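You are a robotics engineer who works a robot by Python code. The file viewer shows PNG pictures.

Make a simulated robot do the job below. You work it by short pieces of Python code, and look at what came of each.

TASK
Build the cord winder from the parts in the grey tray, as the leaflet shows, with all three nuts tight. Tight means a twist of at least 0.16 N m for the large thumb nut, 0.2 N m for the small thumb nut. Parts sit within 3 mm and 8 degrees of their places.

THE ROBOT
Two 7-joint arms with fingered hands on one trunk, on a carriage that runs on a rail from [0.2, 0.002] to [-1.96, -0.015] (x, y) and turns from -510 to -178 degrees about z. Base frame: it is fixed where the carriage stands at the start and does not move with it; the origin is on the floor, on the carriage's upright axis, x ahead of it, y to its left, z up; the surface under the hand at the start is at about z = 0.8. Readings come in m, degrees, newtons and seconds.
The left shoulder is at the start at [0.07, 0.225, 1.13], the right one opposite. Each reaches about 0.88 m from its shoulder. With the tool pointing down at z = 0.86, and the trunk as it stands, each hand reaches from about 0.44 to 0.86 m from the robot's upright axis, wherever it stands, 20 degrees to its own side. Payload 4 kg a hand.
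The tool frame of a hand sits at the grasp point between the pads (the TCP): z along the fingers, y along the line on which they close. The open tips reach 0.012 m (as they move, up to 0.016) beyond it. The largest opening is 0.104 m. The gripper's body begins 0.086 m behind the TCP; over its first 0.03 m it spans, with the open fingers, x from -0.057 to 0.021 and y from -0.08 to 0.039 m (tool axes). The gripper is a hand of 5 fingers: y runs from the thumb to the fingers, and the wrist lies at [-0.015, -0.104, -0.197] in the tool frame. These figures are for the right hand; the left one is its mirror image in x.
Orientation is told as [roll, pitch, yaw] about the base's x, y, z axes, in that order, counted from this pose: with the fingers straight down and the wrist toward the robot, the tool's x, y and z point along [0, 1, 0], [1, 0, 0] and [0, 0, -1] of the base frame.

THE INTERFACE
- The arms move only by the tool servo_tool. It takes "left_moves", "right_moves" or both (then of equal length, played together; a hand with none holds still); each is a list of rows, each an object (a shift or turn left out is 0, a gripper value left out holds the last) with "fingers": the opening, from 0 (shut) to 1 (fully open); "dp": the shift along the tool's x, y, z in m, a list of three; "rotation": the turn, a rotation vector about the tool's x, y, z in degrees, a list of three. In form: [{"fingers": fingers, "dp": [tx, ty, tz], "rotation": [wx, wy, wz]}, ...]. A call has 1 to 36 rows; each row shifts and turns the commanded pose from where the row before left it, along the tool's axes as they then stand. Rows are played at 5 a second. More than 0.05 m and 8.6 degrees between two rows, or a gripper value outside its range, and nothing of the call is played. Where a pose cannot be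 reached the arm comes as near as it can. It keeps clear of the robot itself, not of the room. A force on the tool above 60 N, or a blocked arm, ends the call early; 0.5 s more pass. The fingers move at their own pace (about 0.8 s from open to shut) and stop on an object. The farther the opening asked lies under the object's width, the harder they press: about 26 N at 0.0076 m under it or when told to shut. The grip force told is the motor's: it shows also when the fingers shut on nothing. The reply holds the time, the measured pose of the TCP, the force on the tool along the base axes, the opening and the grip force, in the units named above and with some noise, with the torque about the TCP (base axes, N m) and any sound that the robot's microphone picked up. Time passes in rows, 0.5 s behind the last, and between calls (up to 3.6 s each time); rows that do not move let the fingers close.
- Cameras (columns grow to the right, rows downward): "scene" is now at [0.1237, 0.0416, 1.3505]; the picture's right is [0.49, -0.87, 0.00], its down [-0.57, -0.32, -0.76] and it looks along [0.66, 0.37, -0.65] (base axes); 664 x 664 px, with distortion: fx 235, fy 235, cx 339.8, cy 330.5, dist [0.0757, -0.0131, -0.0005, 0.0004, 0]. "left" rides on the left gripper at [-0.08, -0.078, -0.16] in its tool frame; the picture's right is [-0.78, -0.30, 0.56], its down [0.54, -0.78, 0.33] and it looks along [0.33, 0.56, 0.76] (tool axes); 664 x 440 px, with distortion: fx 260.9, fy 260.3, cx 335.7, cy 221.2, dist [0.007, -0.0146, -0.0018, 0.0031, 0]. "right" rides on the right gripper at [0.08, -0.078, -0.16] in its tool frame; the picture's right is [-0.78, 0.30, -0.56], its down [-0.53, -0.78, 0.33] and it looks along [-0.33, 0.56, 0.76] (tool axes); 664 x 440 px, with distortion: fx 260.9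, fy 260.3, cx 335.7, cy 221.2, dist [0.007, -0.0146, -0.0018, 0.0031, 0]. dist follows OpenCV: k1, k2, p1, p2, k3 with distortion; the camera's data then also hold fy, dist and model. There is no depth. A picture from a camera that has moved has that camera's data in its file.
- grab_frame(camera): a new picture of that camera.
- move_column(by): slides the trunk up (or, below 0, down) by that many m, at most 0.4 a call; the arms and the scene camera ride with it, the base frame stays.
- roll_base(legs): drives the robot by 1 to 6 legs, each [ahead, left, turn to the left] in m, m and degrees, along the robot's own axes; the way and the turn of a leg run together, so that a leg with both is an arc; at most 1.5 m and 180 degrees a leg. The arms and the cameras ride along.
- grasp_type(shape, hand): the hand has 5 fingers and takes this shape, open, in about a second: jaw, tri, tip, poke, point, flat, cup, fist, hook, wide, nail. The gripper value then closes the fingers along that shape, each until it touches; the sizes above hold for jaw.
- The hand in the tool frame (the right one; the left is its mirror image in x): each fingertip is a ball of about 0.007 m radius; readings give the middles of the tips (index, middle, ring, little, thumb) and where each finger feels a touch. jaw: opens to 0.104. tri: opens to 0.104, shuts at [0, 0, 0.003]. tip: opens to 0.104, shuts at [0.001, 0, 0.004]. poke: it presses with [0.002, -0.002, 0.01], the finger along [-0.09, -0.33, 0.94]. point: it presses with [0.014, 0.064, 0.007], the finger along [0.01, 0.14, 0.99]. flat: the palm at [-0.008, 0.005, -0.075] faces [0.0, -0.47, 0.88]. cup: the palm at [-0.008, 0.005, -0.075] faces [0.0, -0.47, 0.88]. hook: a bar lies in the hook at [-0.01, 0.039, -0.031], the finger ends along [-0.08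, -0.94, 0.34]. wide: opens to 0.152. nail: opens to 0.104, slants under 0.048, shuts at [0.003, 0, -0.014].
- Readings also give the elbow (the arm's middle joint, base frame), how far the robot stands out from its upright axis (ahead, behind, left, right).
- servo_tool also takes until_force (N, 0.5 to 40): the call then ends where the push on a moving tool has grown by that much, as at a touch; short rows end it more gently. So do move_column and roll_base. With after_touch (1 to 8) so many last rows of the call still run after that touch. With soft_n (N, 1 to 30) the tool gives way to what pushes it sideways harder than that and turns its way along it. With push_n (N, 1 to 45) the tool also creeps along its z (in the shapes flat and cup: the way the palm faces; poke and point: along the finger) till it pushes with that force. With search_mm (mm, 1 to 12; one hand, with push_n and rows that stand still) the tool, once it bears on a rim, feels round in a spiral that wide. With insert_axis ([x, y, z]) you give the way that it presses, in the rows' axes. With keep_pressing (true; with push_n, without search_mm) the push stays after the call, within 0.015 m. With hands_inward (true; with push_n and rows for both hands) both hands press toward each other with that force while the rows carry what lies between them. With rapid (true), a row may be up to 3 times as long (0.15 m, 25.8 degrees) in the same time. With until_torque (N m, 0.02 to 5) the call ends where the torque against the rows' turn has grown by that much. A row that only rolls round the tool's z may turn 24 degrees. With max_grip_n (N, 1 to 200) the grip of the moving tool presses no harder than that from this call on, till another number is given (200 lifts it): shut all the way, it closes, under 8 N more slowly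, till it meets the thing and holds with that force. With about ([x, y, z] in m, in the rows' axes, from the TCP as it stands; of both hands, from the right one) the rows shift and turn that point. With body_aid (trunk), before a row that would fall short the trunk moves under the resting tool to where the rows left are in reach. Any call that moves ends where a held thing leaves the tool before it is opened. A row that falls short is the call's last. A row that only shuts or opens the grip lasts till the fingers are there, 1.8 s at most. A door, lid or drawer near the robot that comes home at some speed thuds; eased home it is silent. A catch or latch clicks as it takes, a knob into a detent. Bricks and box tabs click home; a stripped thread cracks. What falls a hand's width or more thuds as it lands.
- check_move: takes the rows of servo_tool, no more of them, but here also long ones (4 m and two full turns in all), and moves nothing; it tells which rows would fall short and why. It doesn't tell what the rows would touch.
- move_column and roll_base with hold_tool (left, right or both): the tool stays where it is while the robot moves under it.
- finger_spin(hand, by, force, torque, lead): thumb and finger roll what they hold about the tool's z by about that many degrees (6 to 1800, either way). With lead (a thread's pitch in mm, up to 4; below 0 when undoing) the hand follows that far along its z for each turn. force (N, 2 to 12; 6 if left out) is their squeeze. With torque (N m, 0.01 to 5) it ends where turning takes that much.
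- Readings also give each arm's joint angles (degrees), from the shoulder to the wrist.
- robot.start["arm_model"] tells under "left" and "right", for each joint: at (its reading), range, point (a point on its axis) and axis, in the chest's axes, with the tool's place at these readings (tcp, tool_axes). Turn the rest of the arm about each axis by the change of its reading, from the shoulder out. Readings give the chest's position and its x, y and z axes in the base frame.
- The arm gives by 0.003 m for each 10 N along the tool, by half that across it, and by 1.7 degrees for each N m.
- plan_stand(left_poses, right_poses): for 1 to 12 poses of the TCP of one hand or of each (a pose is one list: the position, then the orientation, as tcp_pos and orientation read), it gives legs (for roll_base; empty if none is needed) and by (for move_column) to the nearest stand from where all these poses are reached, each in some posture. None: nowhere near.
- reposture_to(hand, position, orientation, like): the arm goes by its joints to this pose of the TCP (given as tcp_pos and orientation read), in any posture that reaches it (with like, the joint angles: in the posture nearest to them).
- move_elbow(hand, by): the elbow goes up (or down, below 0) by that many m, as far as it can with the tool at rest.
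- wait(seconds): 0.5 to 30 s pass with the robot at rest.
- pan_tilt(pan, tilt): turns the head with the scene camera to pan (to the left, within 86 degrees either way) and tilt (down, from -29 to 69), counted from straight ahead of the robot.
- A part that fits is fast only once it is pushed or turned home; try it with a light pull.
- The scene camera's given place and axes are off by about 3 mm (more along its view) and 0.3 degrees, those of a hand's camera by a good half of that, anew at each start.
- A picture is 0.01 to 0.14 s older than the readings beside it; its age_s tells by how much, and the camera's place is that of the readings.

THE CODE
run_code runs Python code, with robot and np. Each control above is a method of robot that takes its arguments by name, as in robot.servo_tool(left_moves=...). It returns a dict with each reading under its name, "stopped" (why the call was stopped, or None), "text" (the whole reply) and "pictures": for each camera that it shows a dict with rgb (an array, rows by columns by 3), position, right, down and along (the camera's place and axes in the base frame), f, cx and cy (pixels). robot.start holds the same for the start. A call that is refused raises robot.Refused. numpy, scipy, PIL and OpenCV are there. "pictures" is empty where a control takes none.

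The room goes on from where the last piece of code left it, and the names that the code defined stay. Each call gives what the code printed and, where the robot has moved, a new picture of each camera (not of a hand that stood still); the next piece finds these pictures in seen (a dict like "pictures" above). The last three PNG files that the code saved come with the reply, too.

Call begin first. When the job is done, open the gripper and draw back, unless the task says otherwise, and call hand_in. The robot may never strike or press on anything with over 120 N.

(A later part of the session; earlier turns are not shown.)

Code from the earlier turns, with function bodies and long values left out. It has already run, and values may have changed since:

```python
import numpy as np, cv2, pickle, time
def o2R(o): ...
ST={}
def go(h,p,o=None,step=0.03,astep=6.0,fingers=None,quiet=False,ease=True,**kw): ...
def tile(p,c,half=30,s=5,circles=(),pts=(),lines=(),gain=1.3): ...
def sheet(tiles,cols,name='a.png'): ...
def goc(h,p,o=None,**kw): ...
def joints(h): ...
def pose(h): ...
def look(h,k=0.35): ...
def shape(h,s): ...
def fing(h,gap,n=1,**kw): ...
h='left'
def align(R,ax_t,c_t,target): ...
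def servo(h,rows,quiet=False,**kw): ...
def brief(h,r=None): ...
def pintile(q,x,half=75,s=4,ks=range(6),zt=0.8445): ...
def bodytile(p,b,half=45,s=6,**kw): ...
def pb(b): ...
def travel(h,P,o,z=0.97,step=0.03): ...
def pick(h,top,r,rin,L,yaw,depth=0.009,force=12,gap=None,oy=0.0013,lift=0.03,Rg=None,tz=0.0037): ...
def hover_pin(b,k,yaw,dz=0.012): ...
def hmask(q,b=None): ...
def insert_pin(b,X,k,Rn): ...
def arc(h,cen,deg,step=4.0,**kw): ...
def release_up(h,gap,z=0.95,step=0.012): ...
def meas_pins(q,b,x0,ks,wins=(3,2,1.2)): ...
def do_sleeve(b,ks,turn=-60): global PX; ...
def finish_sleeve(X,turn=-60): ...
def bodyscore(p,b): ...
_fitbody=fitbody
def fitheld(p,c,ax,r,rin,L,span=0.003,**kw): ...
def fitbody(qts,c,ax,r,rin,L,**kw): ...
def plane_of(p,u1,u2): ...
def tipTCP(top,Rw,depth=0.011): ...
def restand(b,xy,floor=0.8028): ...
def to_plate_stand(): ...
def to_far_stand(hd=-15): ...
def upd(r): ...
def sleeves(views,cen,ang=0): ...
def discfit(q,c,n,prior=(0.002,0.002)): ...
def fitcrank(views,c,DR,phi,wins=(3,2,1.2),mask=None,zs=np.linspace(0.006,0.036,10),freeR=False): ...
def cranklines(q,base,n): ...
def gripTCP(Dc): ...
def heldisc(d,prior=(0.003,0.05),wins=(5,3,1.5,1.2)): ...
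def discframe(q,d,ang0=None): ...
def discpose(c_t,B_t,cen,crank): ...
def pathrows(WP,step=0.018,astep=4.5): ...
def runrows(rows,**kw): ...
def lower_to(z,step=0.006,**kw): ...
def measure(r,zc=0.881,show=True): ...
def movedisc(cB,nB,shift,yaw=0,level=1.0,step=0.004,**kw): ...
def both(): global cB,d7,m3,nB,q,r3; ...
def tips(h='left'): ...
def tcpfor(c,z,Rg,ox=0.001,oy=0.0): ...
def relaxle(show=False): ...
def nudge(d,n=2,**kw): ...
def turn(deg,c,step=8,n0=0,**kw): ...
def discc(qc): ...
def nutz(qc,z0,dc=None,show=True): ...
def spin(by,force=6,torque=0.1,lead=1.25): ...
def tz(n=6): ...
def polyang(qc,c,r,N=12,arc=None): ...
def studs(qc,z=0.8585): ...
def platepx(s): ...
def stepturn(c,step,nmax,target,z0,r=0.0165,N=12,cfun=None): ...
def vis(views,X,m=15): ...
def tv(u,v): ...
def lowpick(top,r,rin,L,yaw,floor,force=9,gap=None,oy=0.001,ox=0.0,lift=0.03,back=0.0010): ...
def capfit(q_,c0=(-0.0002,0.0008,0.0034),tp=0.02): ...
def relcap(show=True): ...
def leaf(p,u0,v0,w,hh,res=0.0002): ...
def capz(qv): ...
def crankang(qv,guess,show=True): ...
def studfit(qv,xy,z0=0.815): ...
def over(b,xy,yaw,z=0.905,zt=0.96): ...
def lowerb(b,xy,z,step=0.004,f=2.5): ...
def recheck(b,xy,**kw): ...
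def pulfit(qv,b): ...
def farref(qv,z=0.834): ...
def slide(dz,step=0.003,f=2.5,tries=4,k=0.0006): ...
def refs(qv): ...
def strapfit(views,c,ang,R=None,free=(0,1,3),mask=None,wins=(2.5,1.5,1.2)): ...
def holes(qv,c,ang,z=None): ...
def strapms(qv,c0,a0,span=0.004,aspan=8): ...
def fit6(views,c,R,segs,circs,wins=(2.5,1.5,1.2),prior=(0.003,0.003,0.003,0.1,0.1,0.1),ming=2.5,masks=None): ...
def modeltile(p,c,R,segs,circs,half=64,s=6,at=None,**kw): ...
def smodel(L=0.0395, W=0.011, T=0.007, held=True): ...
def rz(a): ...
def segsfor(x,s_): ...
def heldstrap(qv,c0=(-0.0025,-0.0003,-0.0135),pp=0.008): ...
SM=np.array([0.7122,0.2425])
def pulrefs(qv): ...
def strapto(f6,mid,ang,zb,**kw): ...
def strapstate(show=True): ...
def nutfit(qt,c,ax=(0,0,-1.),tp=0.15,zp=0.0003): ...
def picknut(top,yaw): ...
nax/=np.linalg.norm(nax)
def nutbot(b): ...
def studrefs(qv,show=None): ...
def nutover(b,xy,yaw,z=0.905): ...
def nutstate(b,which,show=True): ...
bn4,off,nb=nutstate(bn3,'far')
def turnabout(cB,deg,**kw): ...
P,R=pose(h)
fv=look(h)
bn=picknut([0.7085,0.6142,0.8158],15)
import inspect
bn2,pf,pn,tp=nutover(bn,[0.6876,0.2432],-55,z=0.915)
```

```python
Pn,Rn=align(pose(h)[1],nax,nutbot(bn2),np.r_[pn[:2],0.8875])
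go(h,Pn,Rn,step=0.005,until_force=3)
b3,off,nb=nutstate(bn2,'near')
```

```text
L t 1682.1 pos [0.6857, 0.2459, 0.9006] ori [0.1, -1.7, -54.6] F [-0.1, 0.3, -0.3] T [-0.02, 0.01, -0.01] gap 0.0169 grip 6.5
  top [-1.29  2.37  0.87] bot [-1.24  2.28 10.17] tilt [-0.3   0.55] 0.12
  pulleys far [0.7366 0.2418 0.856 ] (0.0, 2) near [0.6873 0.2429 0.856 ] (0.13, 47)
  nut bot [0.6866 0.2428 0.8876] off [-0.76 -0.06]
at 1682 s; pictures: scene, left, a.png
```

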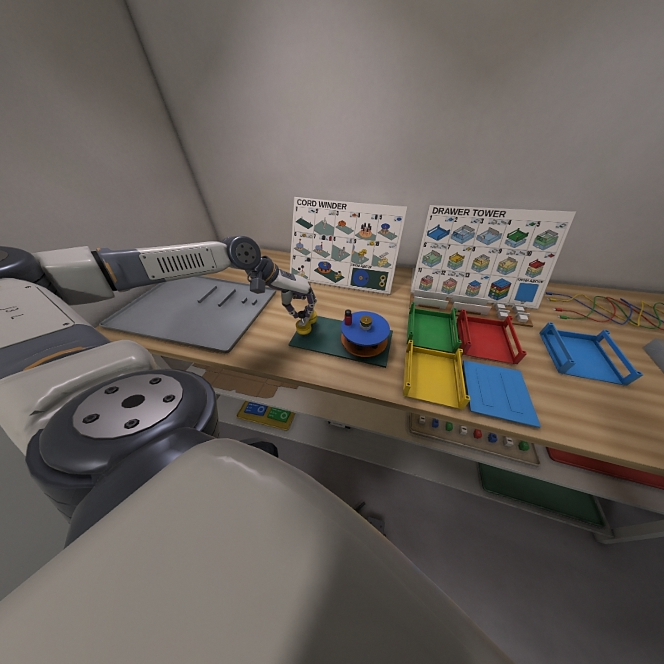

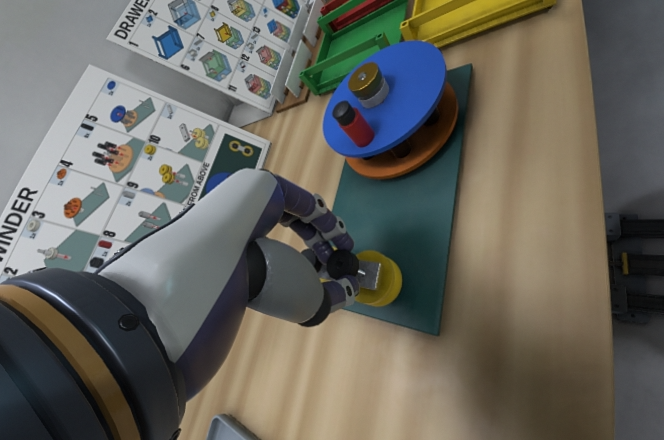

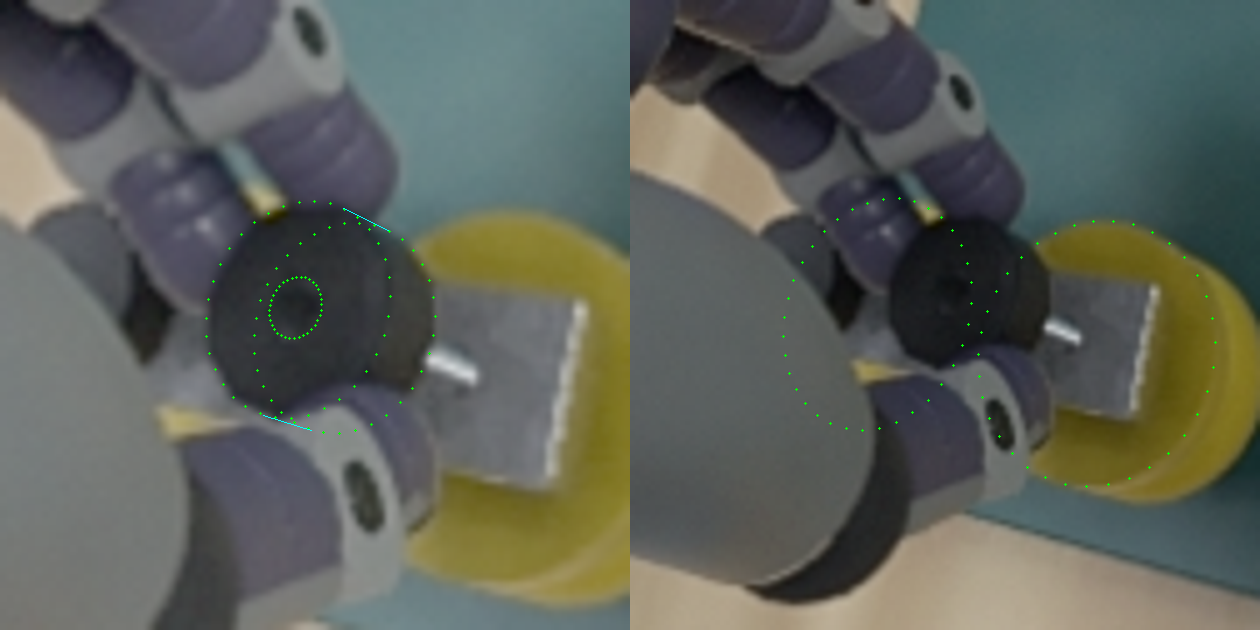

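```python
P,R=pose(h)
go(h,P+[-off[0],-off[1],-0.003],R,step=0.003,until_force=2)
b3,off,nb=nutstate(b3,'near',show=False)
P,R=pose(h)
if np.hypot(*off)<0.0008:
    go(h,P+[-off[0]*0.7,-off[1]*0.7,-0.0155],R,step=0.0015,until_force=2)
    b3,off,nb=nutstate(b3,'near')
```

```text
L t 1683.3 pos [0.6875, 0.2457, 0.8988] ori [0.1, -1.7, -54.6] F [0.0, 0.9, -0.1] T [-0.01, -0.02, 0.01] gap 0.0169 grip 6.1
  top [-1.27  2.38  0.89] bot [-1.19  2.32 10.19] tilt [-0.49  0.34] 0.14
  pulleys far [0.7366 0.2418 0.856 ] (0.0, 2) near [0.6871 0.2431 0.856 ] (0.1, 48)
  nut bot [0.6876 0.2431 0.8846] off [ 0.53 -0.02]
L t 1686.5 pos [0.6869, 0.245, 0.8845] ori [0.1, -1.6, -54.9] F [-0.5, -0.3, -0.4] T [0.03, -0.01, 0.0] gap 0.0169 grip 6.6
  > stopped in row 14 (left hand): FORCE
  top [-1.23  2.52  0.92] bot [-1.28  2.41 10.22] tilt [0.27 0.66] 0.11
  pulleys far [0.7366 0.2418 0.856 ] (0.0, 2) near [0.6877 0.2434 0.856 ] (0.09, 37)
  nut bot [0.6871 0.2432 0.8707] off [-0.56 -0.23]
at 1687 s; pictures: scene, left, a.png
```

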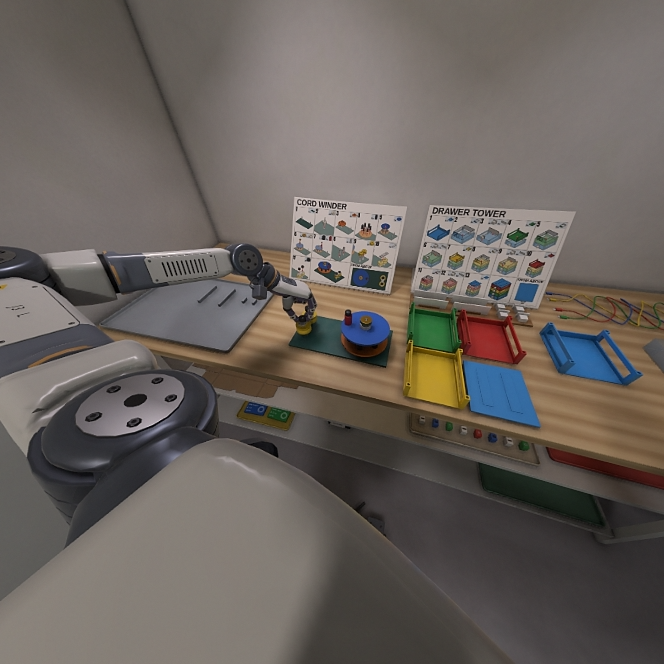

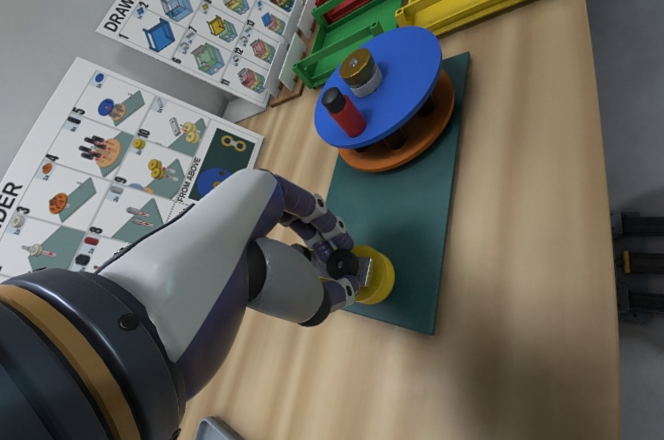

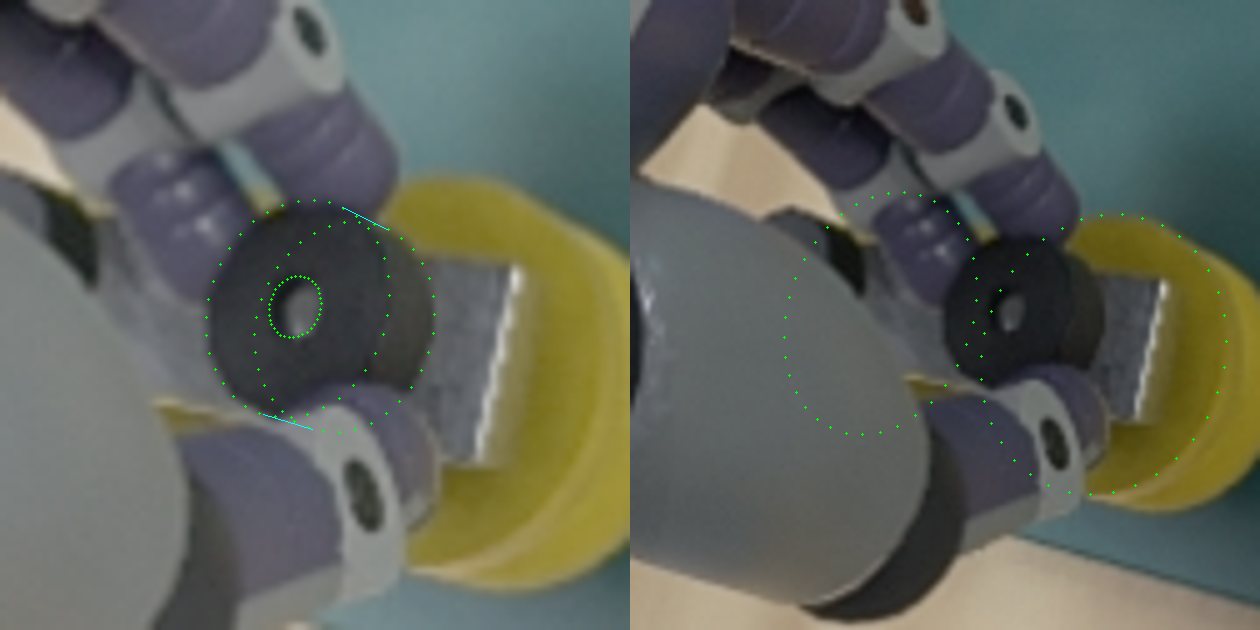

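```python
P,R=pose(h)
r=turnabout(P+R@b3['c'],70,push_n=2.5)
joints(h)
b4,off,nb=nutstate(b3,'near')
```

```text
L t 1689.2 pos [0.6898, 0.2444, 0.8841] ori [0.3, -1.5, -124.8] F [1.5, -0.1, 2.1] T [-0.01, -0.01, 0.01] gap 0.0179 grip 9.2
   j [73.9, 78.2, -80.0, 77.3, 125.8, -91.6, -102.7] elbow [0.4639, 0.4362, 1.1135] out [0.517, 2.104, 0.632, 1.087]
  top [-0.86  2.88  0.92] bot [-1.04  2.7  10.22] tilt [1.08 1.16] 0.15
  pulleys far [0.7365 0.2418 0.856 ] (0.08, 42) near [0.6869 0.2457 0.856 ] (0.24, 28)
  nut bot [0.6873 0.2425 0.8699] off [ 0.41 -3.18]
at 1689 s; pictures: scene, left, a.png
```

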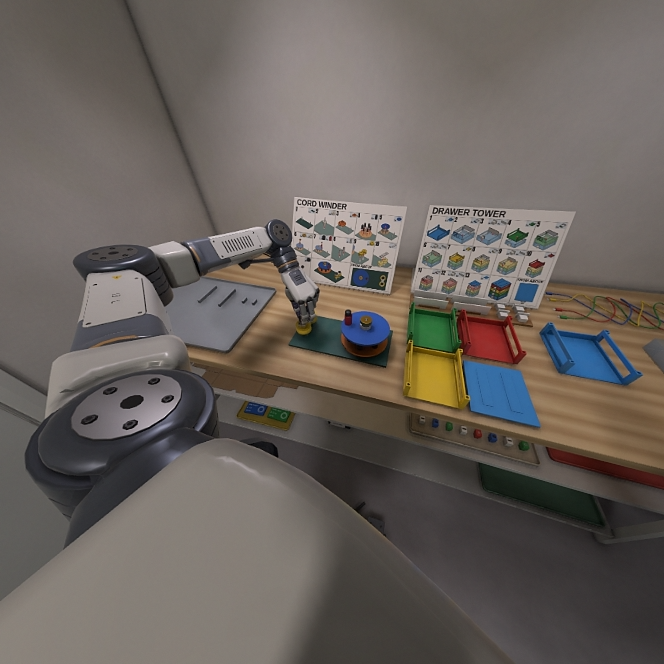

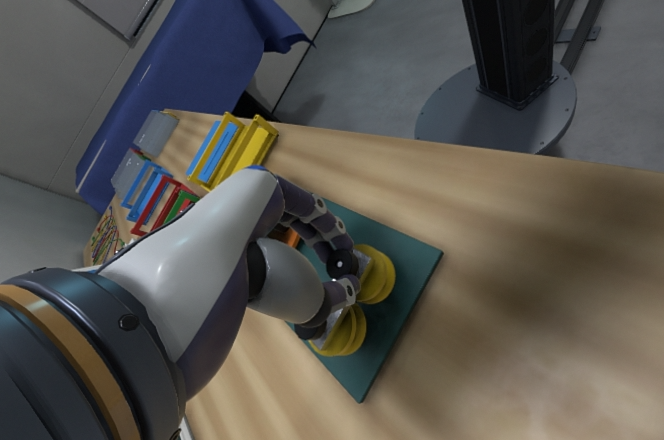

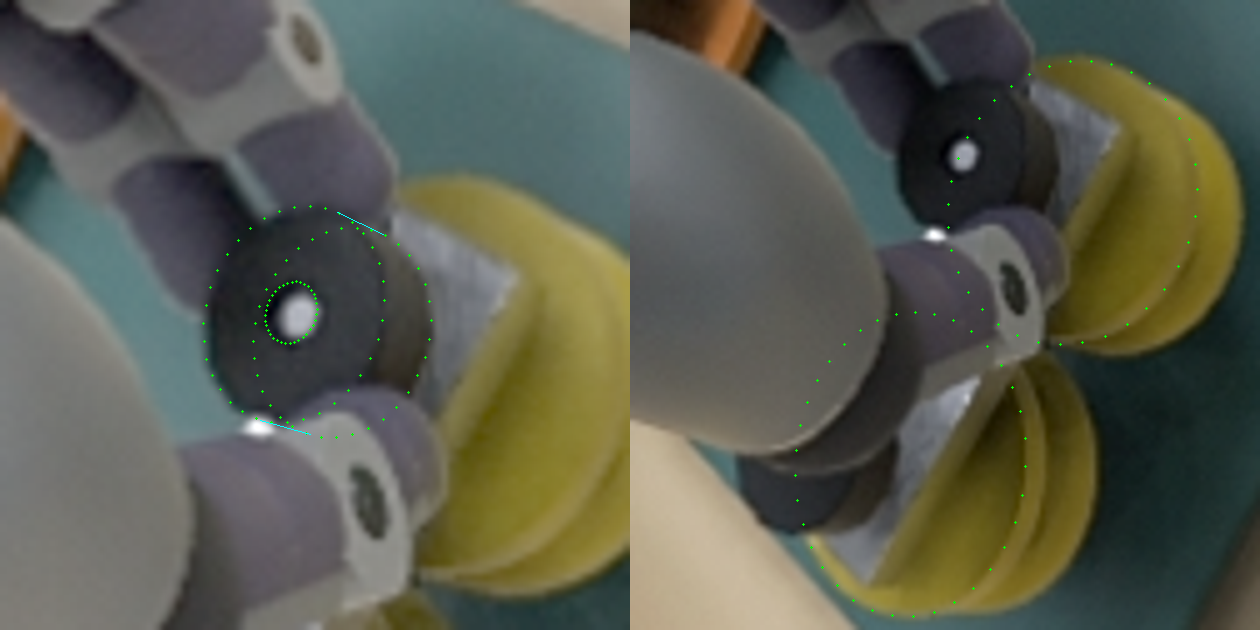

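```python
fing(h,0.024,2,quiet=True); fing(h,0.033,2)
P,R=pose(h)
go(h,P+[0,0,0.02],R,step=0.005,quiet=True); go(h,[P[0],P[1],0.945],R,step=0.012)
goc(h,[0.6876,0.2432,0.95],o2R([0,0,-75]),step=0.02,astep=6)
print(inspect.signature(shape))
joints(h)
```

```text
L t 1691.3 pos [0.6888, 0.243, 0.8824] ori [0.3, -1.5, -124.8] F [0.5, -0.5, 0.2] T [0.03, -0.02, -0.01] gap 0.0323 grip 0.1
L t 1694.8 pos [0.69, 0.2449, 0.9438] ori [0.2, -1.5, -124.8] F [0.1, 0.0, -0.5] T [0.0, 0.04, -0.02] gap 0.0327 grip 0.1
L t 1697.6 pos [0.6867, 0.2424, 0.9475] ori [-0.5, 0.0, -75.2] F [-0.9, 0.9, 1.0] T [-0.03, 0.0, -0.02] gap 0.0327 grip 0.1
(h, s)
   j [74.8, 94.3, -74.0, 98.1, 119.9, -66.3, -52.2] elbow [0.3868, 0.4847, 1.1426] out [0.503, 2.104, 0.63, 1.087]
at 1698 s; pictures: scene, left
```

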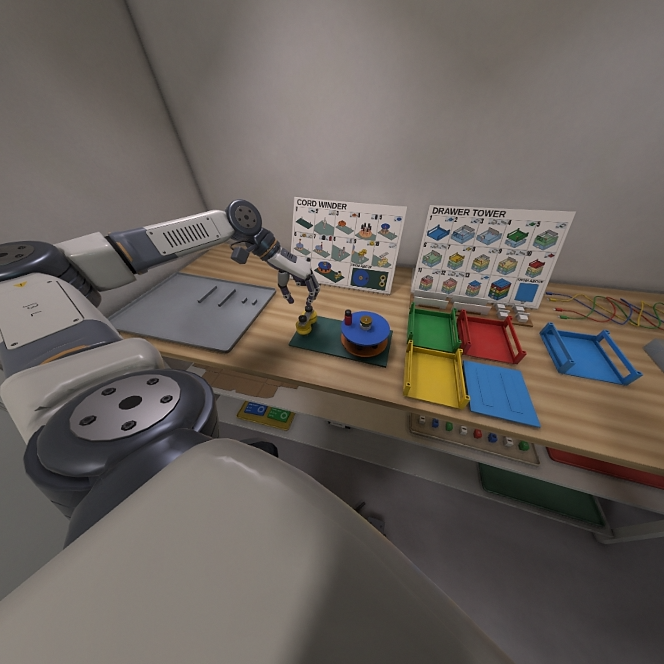

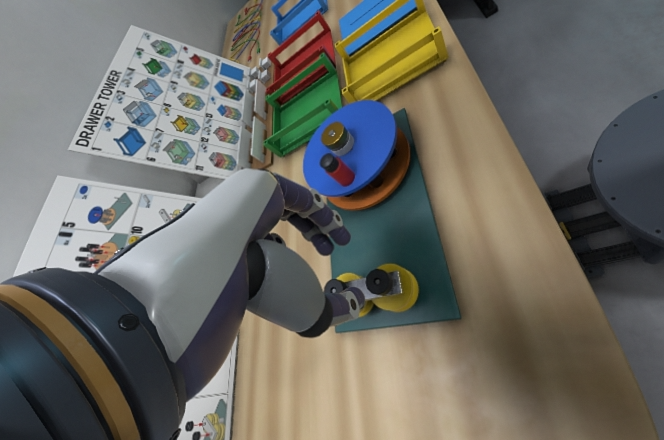

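```python
shape(h,'tip')
fing(h,0.036,3,max_grip_n=200)
print(ST['left_fingertips'])
goc(h,[0.6876,0.2432,0.905],o2R([0,0,-75]),step=0.01)
qv=look(h)
def nuttop(qv,xy,z=0.883):
    c=np.r_[xy,z]
    b=nutfit(qv,c,(0,0,1.),tp=0.01,zp=0.003)
    return b
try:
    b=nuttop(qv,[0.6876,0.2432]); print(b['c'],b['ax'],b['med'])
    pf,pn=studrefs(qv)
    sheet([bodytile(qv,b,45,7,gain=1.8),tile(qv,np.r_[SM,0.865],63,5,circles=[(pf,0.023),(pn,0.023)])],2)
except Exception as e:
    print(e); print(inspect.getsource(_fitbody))
```

```text
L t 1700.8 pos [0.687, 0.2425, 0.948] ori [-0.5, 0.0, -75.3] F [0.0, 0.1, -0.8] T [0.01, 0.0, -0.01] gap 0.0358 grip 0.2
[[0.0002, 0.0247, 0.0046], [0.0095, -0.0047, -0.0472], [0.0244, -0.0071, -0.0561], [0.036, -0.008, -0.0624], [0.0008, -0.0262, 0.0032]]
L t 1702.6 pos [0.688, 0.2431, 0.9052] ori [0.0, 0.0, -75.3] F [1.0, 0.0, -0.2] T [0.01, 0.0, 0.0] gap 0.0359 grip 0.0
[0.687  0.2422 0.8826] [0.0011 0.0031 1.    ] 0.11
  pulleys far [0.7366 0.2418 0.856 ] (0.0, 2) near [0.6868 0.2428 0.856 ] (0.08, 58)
at 1703 s; pictures: scene, left, a.png
```

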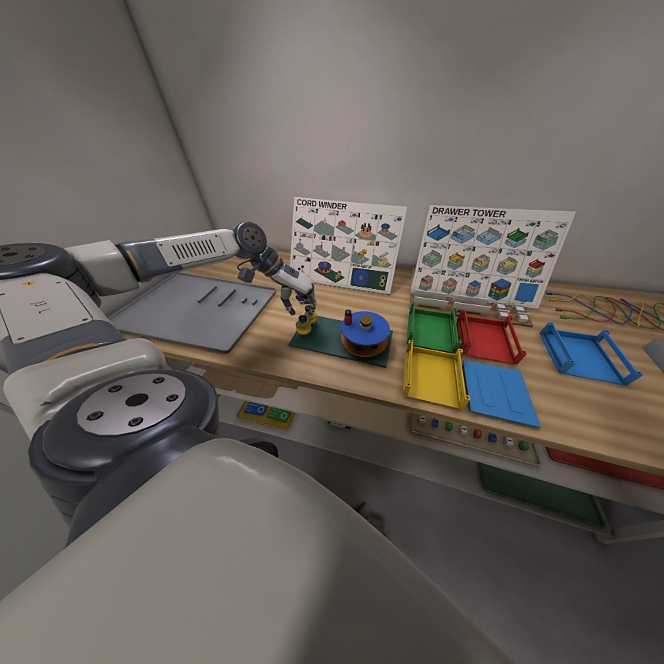

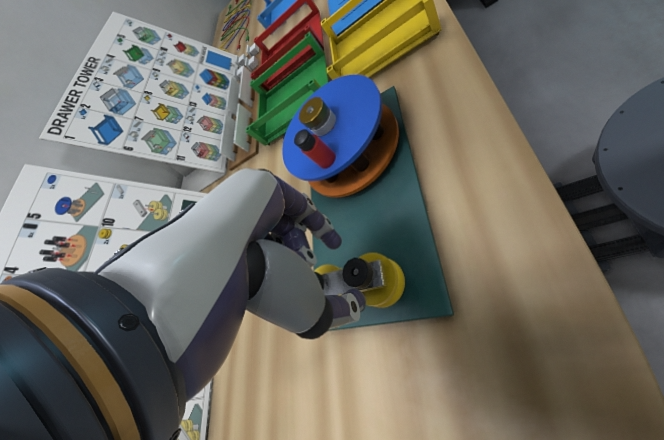

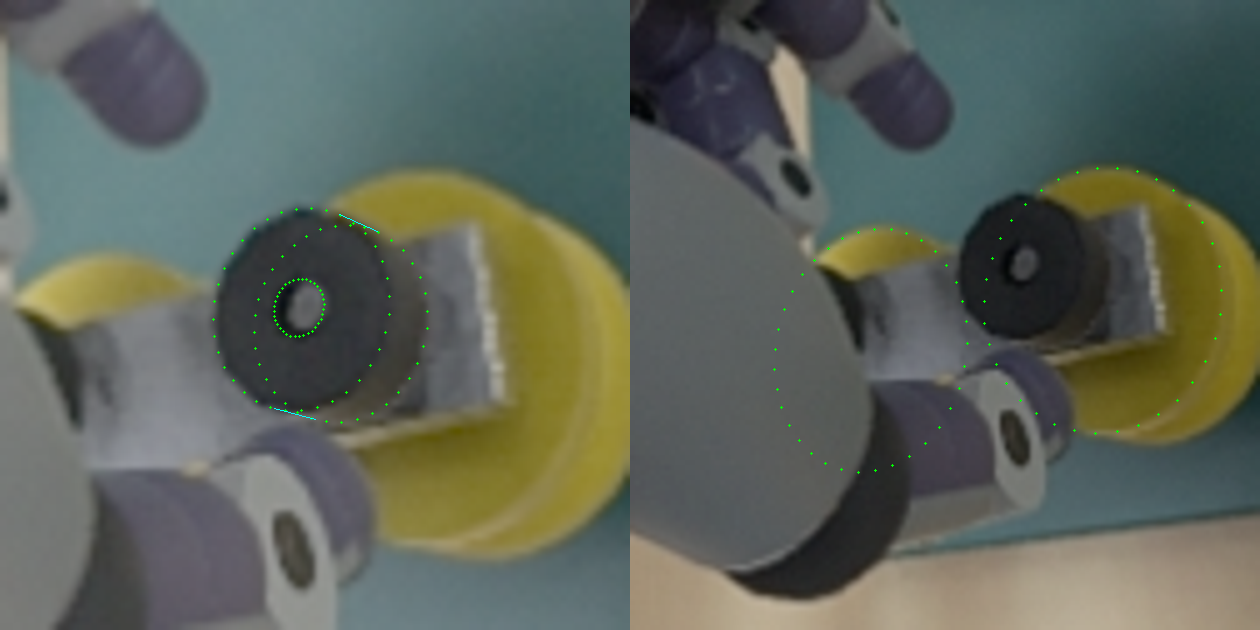

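```python
def onnut(xy,z,yaw=-75):
    Rg=o2R([0,0,yaw]); tgt=np.r_[xy,z]-Rg@np.array([0.0,-0.0003,0])
    go(h,tgt,Rg,step=0.005,until_force=2.5)
    return tgt
onnut([0.6872,0.2425],0.8828)
qv=look(h); b=nutfit(qv['tool'],np.array([0,0,0.0]),(0,0,-1.),tp=0.02,zp=0.002); pb(b)
r=spin(360,force=6,torque=0.1,lead=1.0)
print(r['text'][-500:])
qv=look(h); b=nuttop(qv,[0.6872,0.2425],0.882); print(b['c'],b['med'])
sheet([bodytile(qv,b,45,7,gain=1.8),tile(qv,np.r_[SM,0.865],63,5)],2)
```

```text
L t 1704.6 pos [0.688, 0.2426, 0.8831] ori [0.0, 0.0, -75.3] F [-0.2, -0.3, 0.1] T [0.02, 0.01, 0.02] gap 0.0359 grip 0.1
  top [ 0.12 -0.16  0.19] bot [ 0.07 -0.07  9.49] tilt [ 0.32 -0.59] 0.14
L t 1731.5 pos [0.6879, 0.2421, 0.8827] ori [0.0, 0.0, -75.3] F [-0.7, 0.9, 0.4] T [-0.02, 0.04, 0.02] gap 0.0275 grip 0.0
  > fingers rolled: 360.0
  > strokes: 12
, [-0.0277, 0.0148, 0.0], [-0.0437, 0.0167, -0.0124], [-0.0005, -0.0159, 0.0034]]
right_joint angles: [119.6, 80.7, -95.4, 131.8, -95.3, 76.9, -137.0]
right_elbow: [-0.0235, -0.5605, 1.1714]
trunk travel left (down, up): [-0.63, 0.31]
robot x, y, heading: [0.0938, 0.0029, -24.6]
stands out: [0.503, 2.104, 0.63, 1.087]
chest position: [0.0885, 0.0009, 1.1354]
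chest axes: [[0.9067, -0.4219, 0.0], [0.4219, 0.9067, 0.0], [0.0, 0.0, 1.0]]
head pan, tilt: [40.0, 44.9]
fingers rolled: 360.0
strokes: 12
[0.6882 0.2424 0.8808] 0.2
at 1731 s; pictures: scene, left, a.png
```

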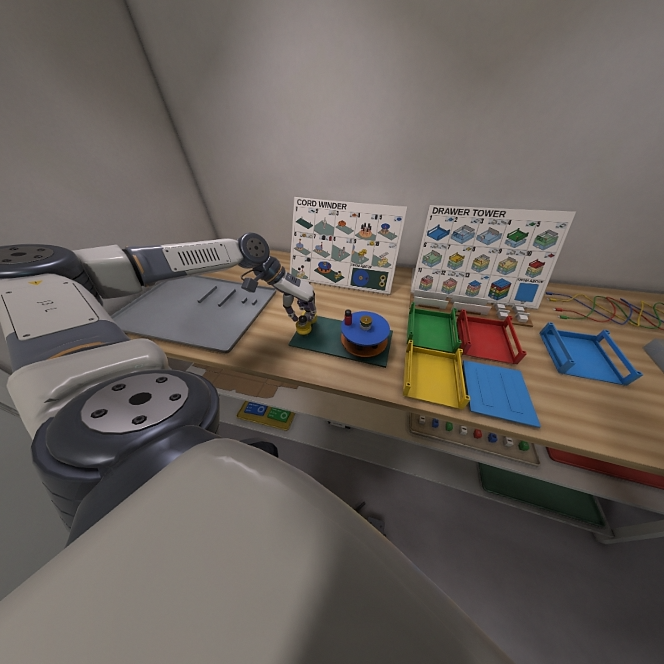

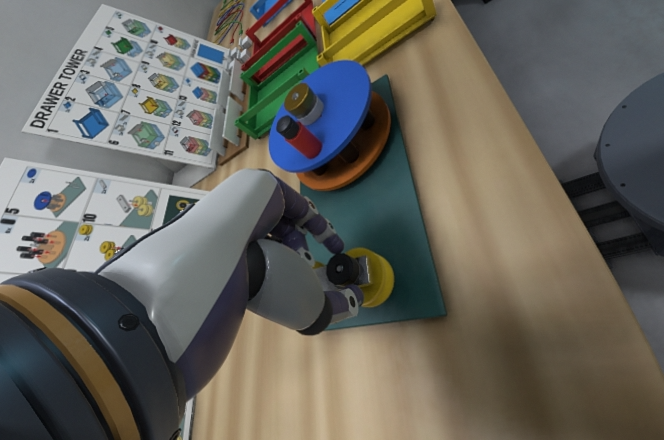

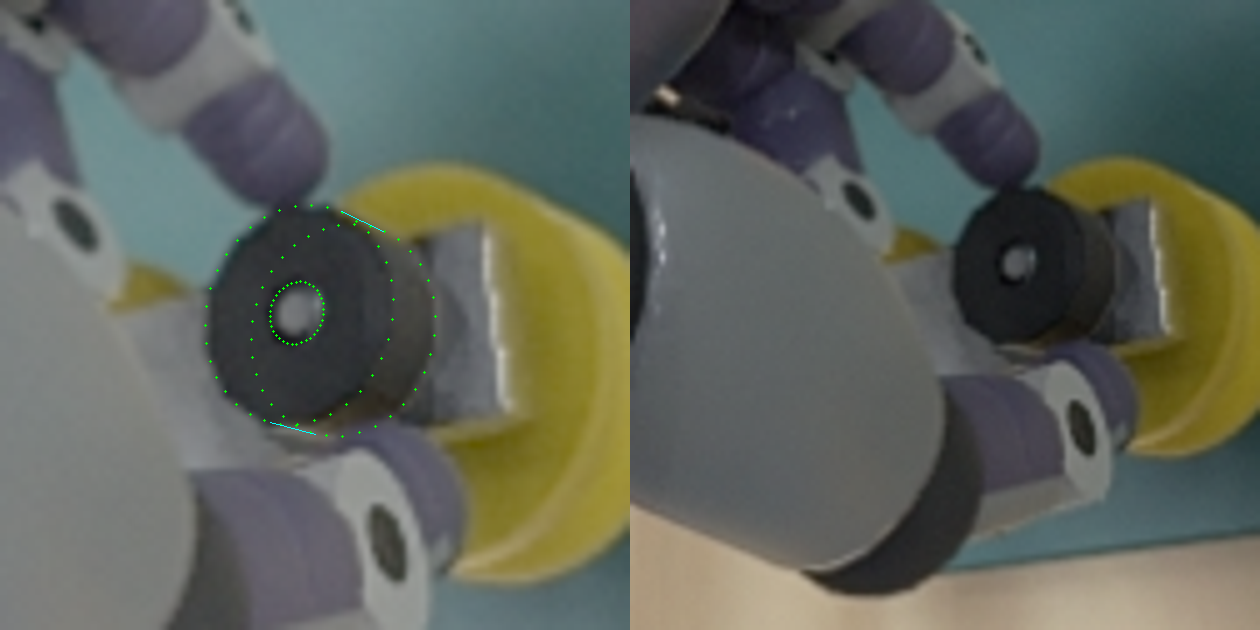

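```python
def spinlook(xy,by=720,**kw):
    r=spin(by,**kw); print('   stopped:',r['stopped'])
    qv=look(h); b=nuttop(qv,xy,pose(h)[0][2]-0.001); print('   nut top',b['c'],b['med'])
    sheet([bodytile(qv,b,45,7,gain=1.8),tile(qv,np.r_[SM,0.865],63,5)],2)
    return r,b
r,b=spinlook([0.6872,0.2425],720,force=6,torque=0.1,lead=1.0)
```

```text
L t 1787.4 pos [0.6883, 0.2426, 0.883] ori [0.1, 0.4, -75.9] F [-0.6, -0.7, -0.3] T [-0.05, 0.0, 0.01] gap 0.0401 grip 0.0
  > fingers rolled: 709.0
  > strokes: 22
  > stopped: the twist at the wrist rose to the torque asked for
   stopped: the twist at the wrist rose to the torque asked for
   nut top [0.6863 0.2435 0.8811] 0.19
at 1787 s; pictures: scene, left, a.png
```

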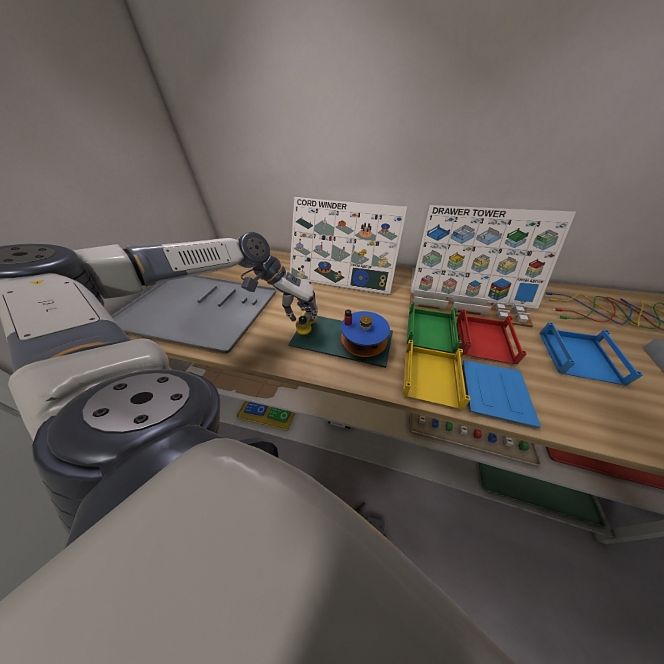

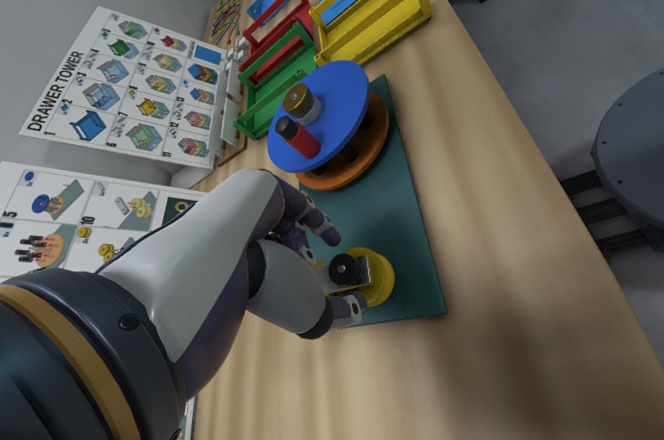

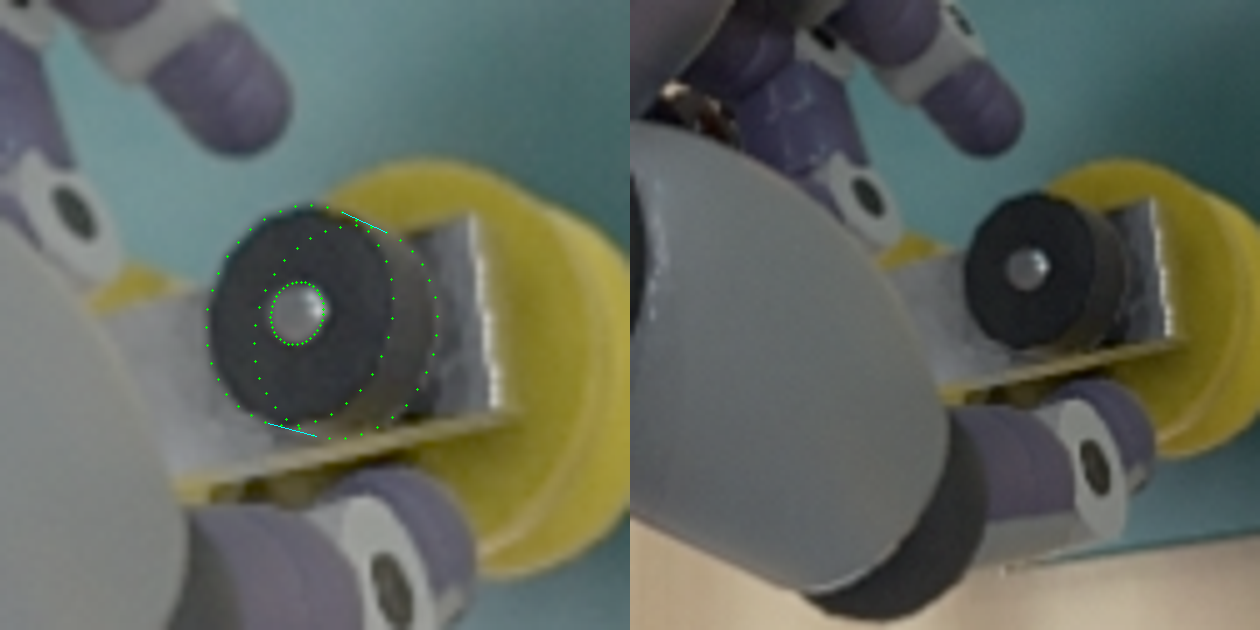

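```python
def nutmeas(xy,z0,qv=None,show=True):
    qv=qv or look(h)
    b=nuttop(qv,xy,z0)
    # height if the centre is on the known stud axis
    d=b['c']-qv['position']; 
    t=np.dot(np.array(xy)-qv['position'][:2],d[:2])/np.dot(d[:2],d[:2]); cz=qv['position']+t*d
    pa=polyang(qv,b['c'],0.0116)
    print('   nut fit',b['c'],'on-axis z',round(cz[2],4),'poly',pa)
    if show: sheet([bodytile(qv,b,45,7,gain=2.2),tile(qv,np.r_[SM,0.865],63,5)],2)
    return b,pa
NXY=[0.6872,0.2425]
b,pa=nutmeas(NXY,0.880,show=False)
onnut(NXY,0.8805)
b,pa=nutmeas(NXY,0.880,show=False)
r=spin(60,force=8,torque=0.13,lead=1.0)
b,pa=nutmeas(NXY,0.880)
```

```text
nut fit [0.6869 0.2431 0.8799] on-axis z 0.8792 poly (np.float64(13.4), np.float64(0.0115), 0.065)
L t 1788.0 pos [0.6862, 0.241, 0.8811] ori [0.1, -0.4, -75.1] F [-0.9, -0.1, 0.2] T [0.0, -0.03, 0.0] gap 0.0401 grip 0.1
   nut fit [0.6872 0.2427 0.8797] on-axis z 0.8796 poly (np.float64(14.7), np.float64(0.0116), 0.07)
L t 1808.2 pos [0.6861, 0.241, 0.8795] ori [0.5, 0.0, -75.1] F [-0.5, -0.4, -0.2] T [-0.02, -0.01, 0.01] gap 0.0417 grip 0.1
  > fingers rolled: 49.0
  > strokes: 3
  > stopped: the twist at the wrist rose to the torque asked for
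   nut fit [0.6865 0.2425 0.8788] on-axis z 0.8779 poly (np.float64(5.8), np.float64(0.0115), 0.068)
at 1808 s; pictures: scene, a.png
```

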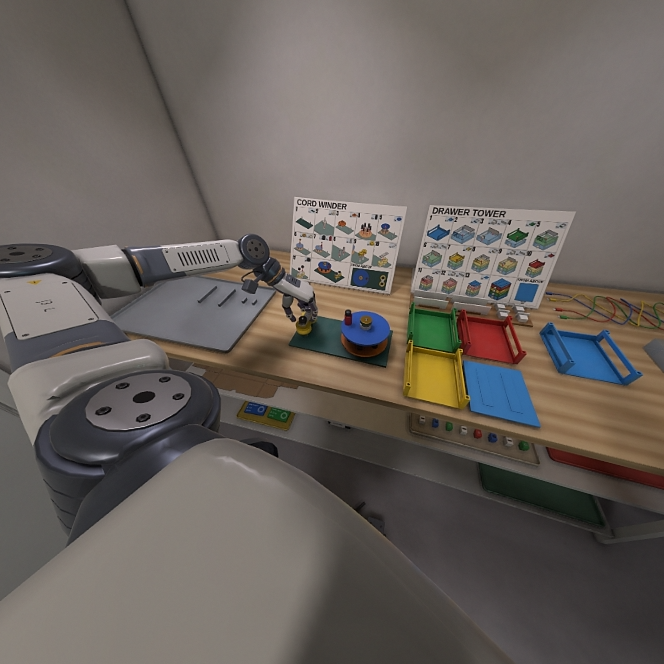

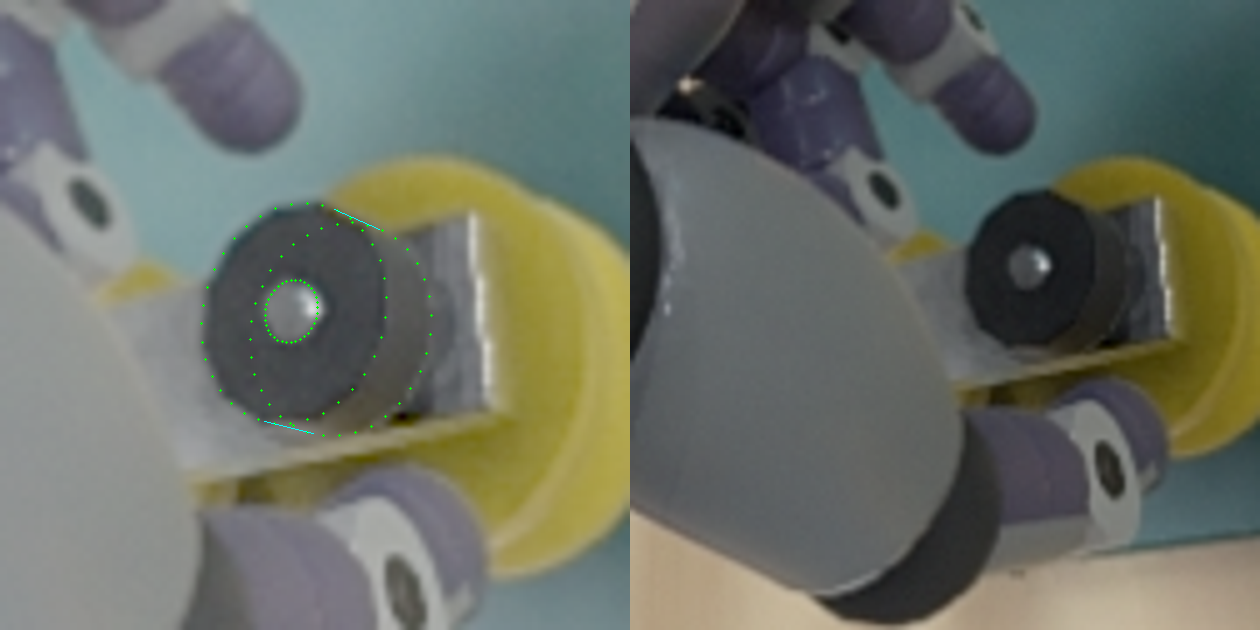

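```python
fing(h,0.036,2,quiet=True)
P,R=pose(h); go(h,P+[0,0,0.028],R,step=0.007,quiet=True)
FXY=[0.7366,0.2418]
goc(h,[FXY[0],FXY[1],0.906],o2R([0,0,-75]),step=0.012)
b,pa=nutmeas(FXY,0.883)
joints(h)
```

```text
L t 1812.9 pos [0.7366, 0.242, 0.9061] ori [-0.3, -0.1, -74.8] F [-0.9, 0.5, -1.4] T [0.04, 0.01, 0.0] gap 0.0346 grip 0.0
   nut fit [0.7362 0.2412 0.8823] on-axis z 0.8822 poly (np.float64(2.6), np.float64(0.0116), 0.095)
   j [68.8, 86.4, -72.7, 86.7, 119.8, -63.7, -57.9] elbow [0.4269, 0.4641, 1.1258] out [0.547, 2.104, 0.639, 1.087]
at 1813 s; pictures: scene, left, a.png
```

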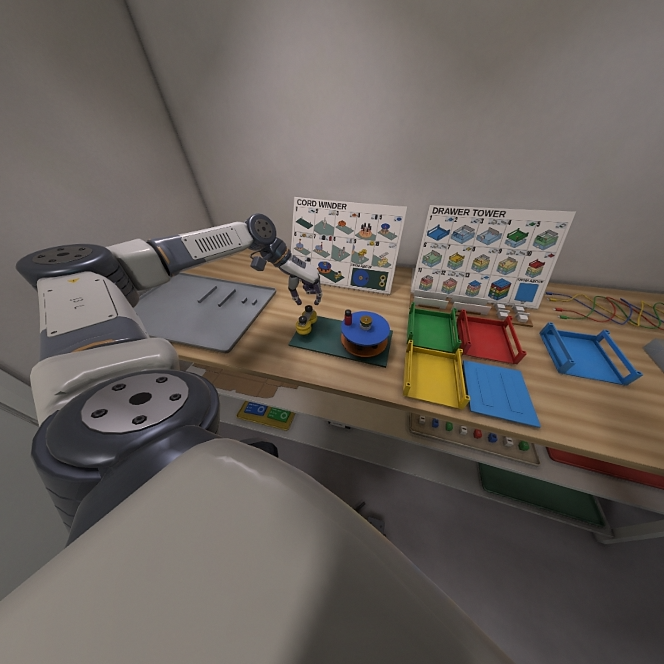

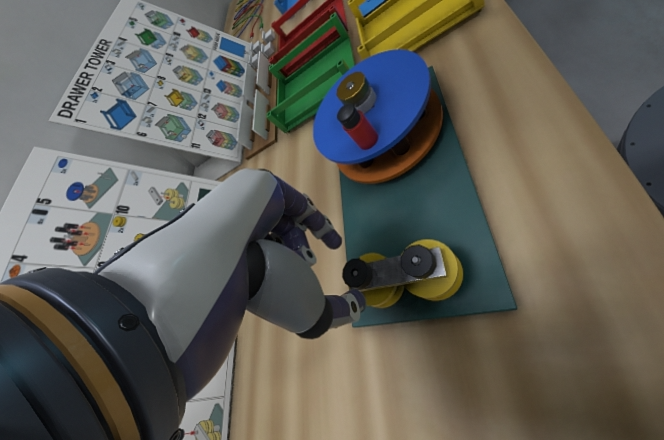

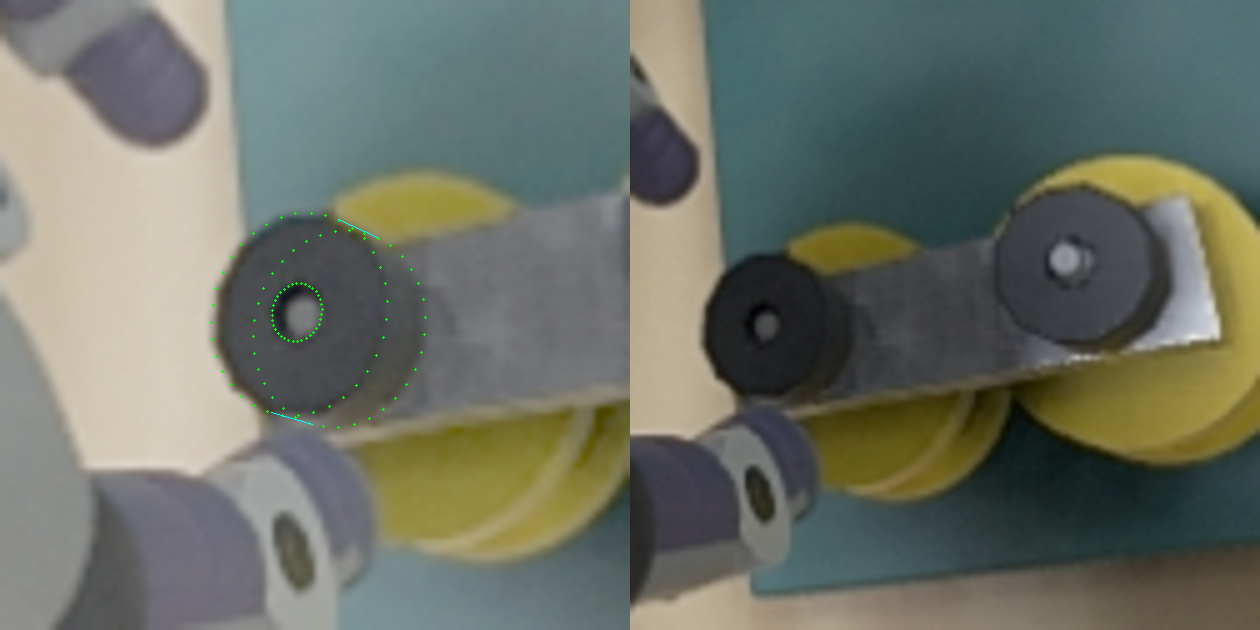

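```python
FXY=[0.7363,0.2413]
onnut(FXY,0.8826)
r=spin(720,force=6,torque=0.1,lead=1.0)
b,pa=nutmeas(FXY,0.881)
```

```text
L t 1814.9 pos [0.7372, 0.2419, 0.8821] ori [0.2, 0.0, -74.7] F [-0.9, -0.2, 0.2] T [0.01, -0.01, 0.0] gap 0.0346 grip 0.1
L t 1857.1 pos [0.7366, 0.2423, 0.8807] ori [0.2, 0.0, -74.7] F [-0.2, 0.0, 0.0] T [-0.01, 0.0, 0.01] gap 0.0244 grip 0.0
  > fingers rolled: 719.0
  > strokes: 20
   nut fit [0.7357 0.2422 0.8804] on-axis z 0.879 poly (np.float64(18.7), np.float64(0.0116), 0.094)
at 1857 s; pictures: scene, left, a.png
```

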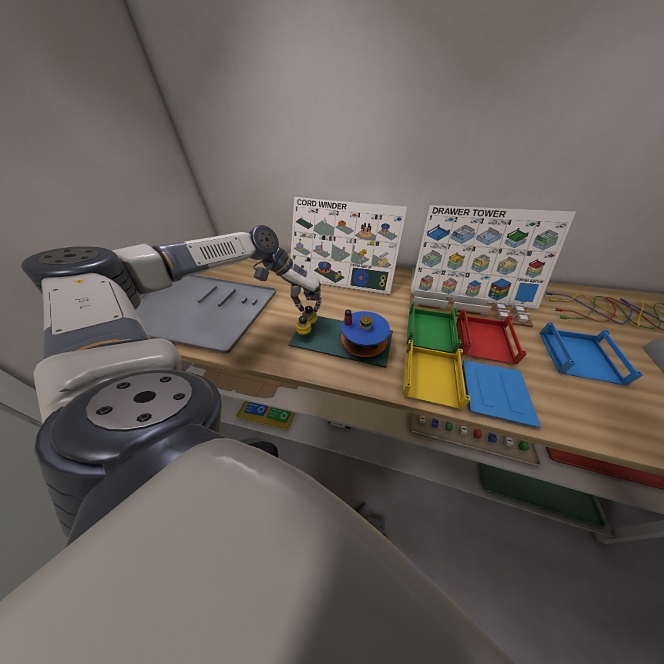

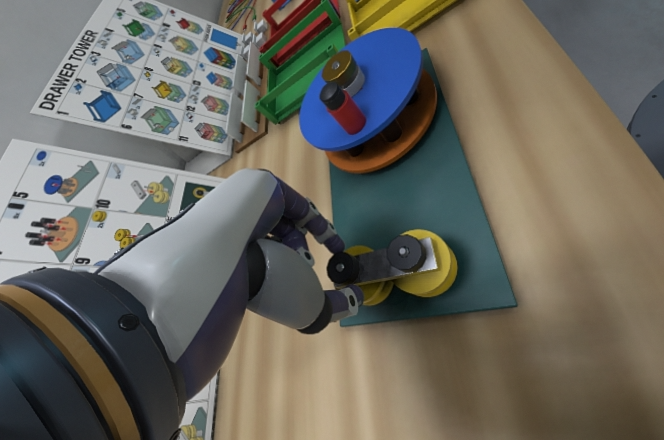

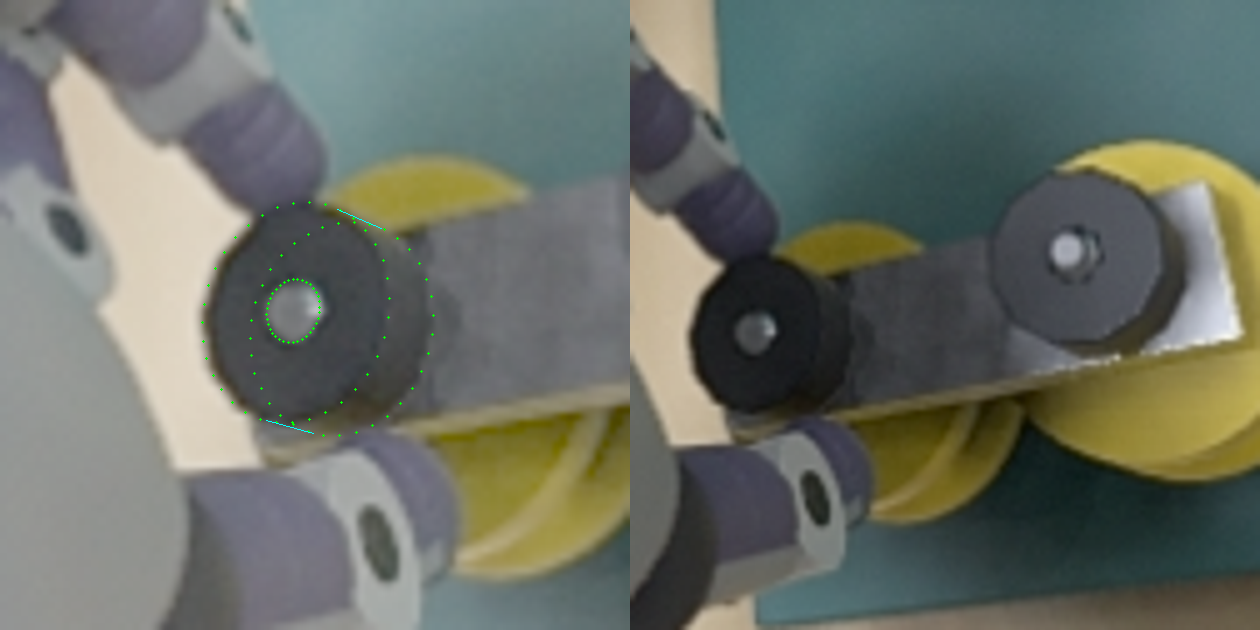

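```python
r=spin(540,force=6,torque=0.1,lead=1.0)
b,pa=nutmeas(FXY,0.880)
qv=look(h); pf,pn=studrefs(qv)
```

```text
L t 1899.9 pos [0.7369, 0.2409, 0.8824] ori [0.6, 0.0, -108.2] F [-0.6, -0.3, 0.8] T [0.01, -0.01, 0.03] gap 0.0244 grip 0.1
  > fingers rolled: 412.0
  > strokes: 14
  > stopped: the twist at the wrist rose to the torque asked for
   nut fit [0.7354 0.242  0.8795] on-axis z 0.878 poly (np.float64(20.7), np.float64(0.0115), 0.072)
  pulleys far [0.7355 0.2418 0.856 ] (0.15, 34) near [0.6864 0.2434 0.856 ] (0.15, 70)
at 1900 s; pictures: scene, left, a.png
```

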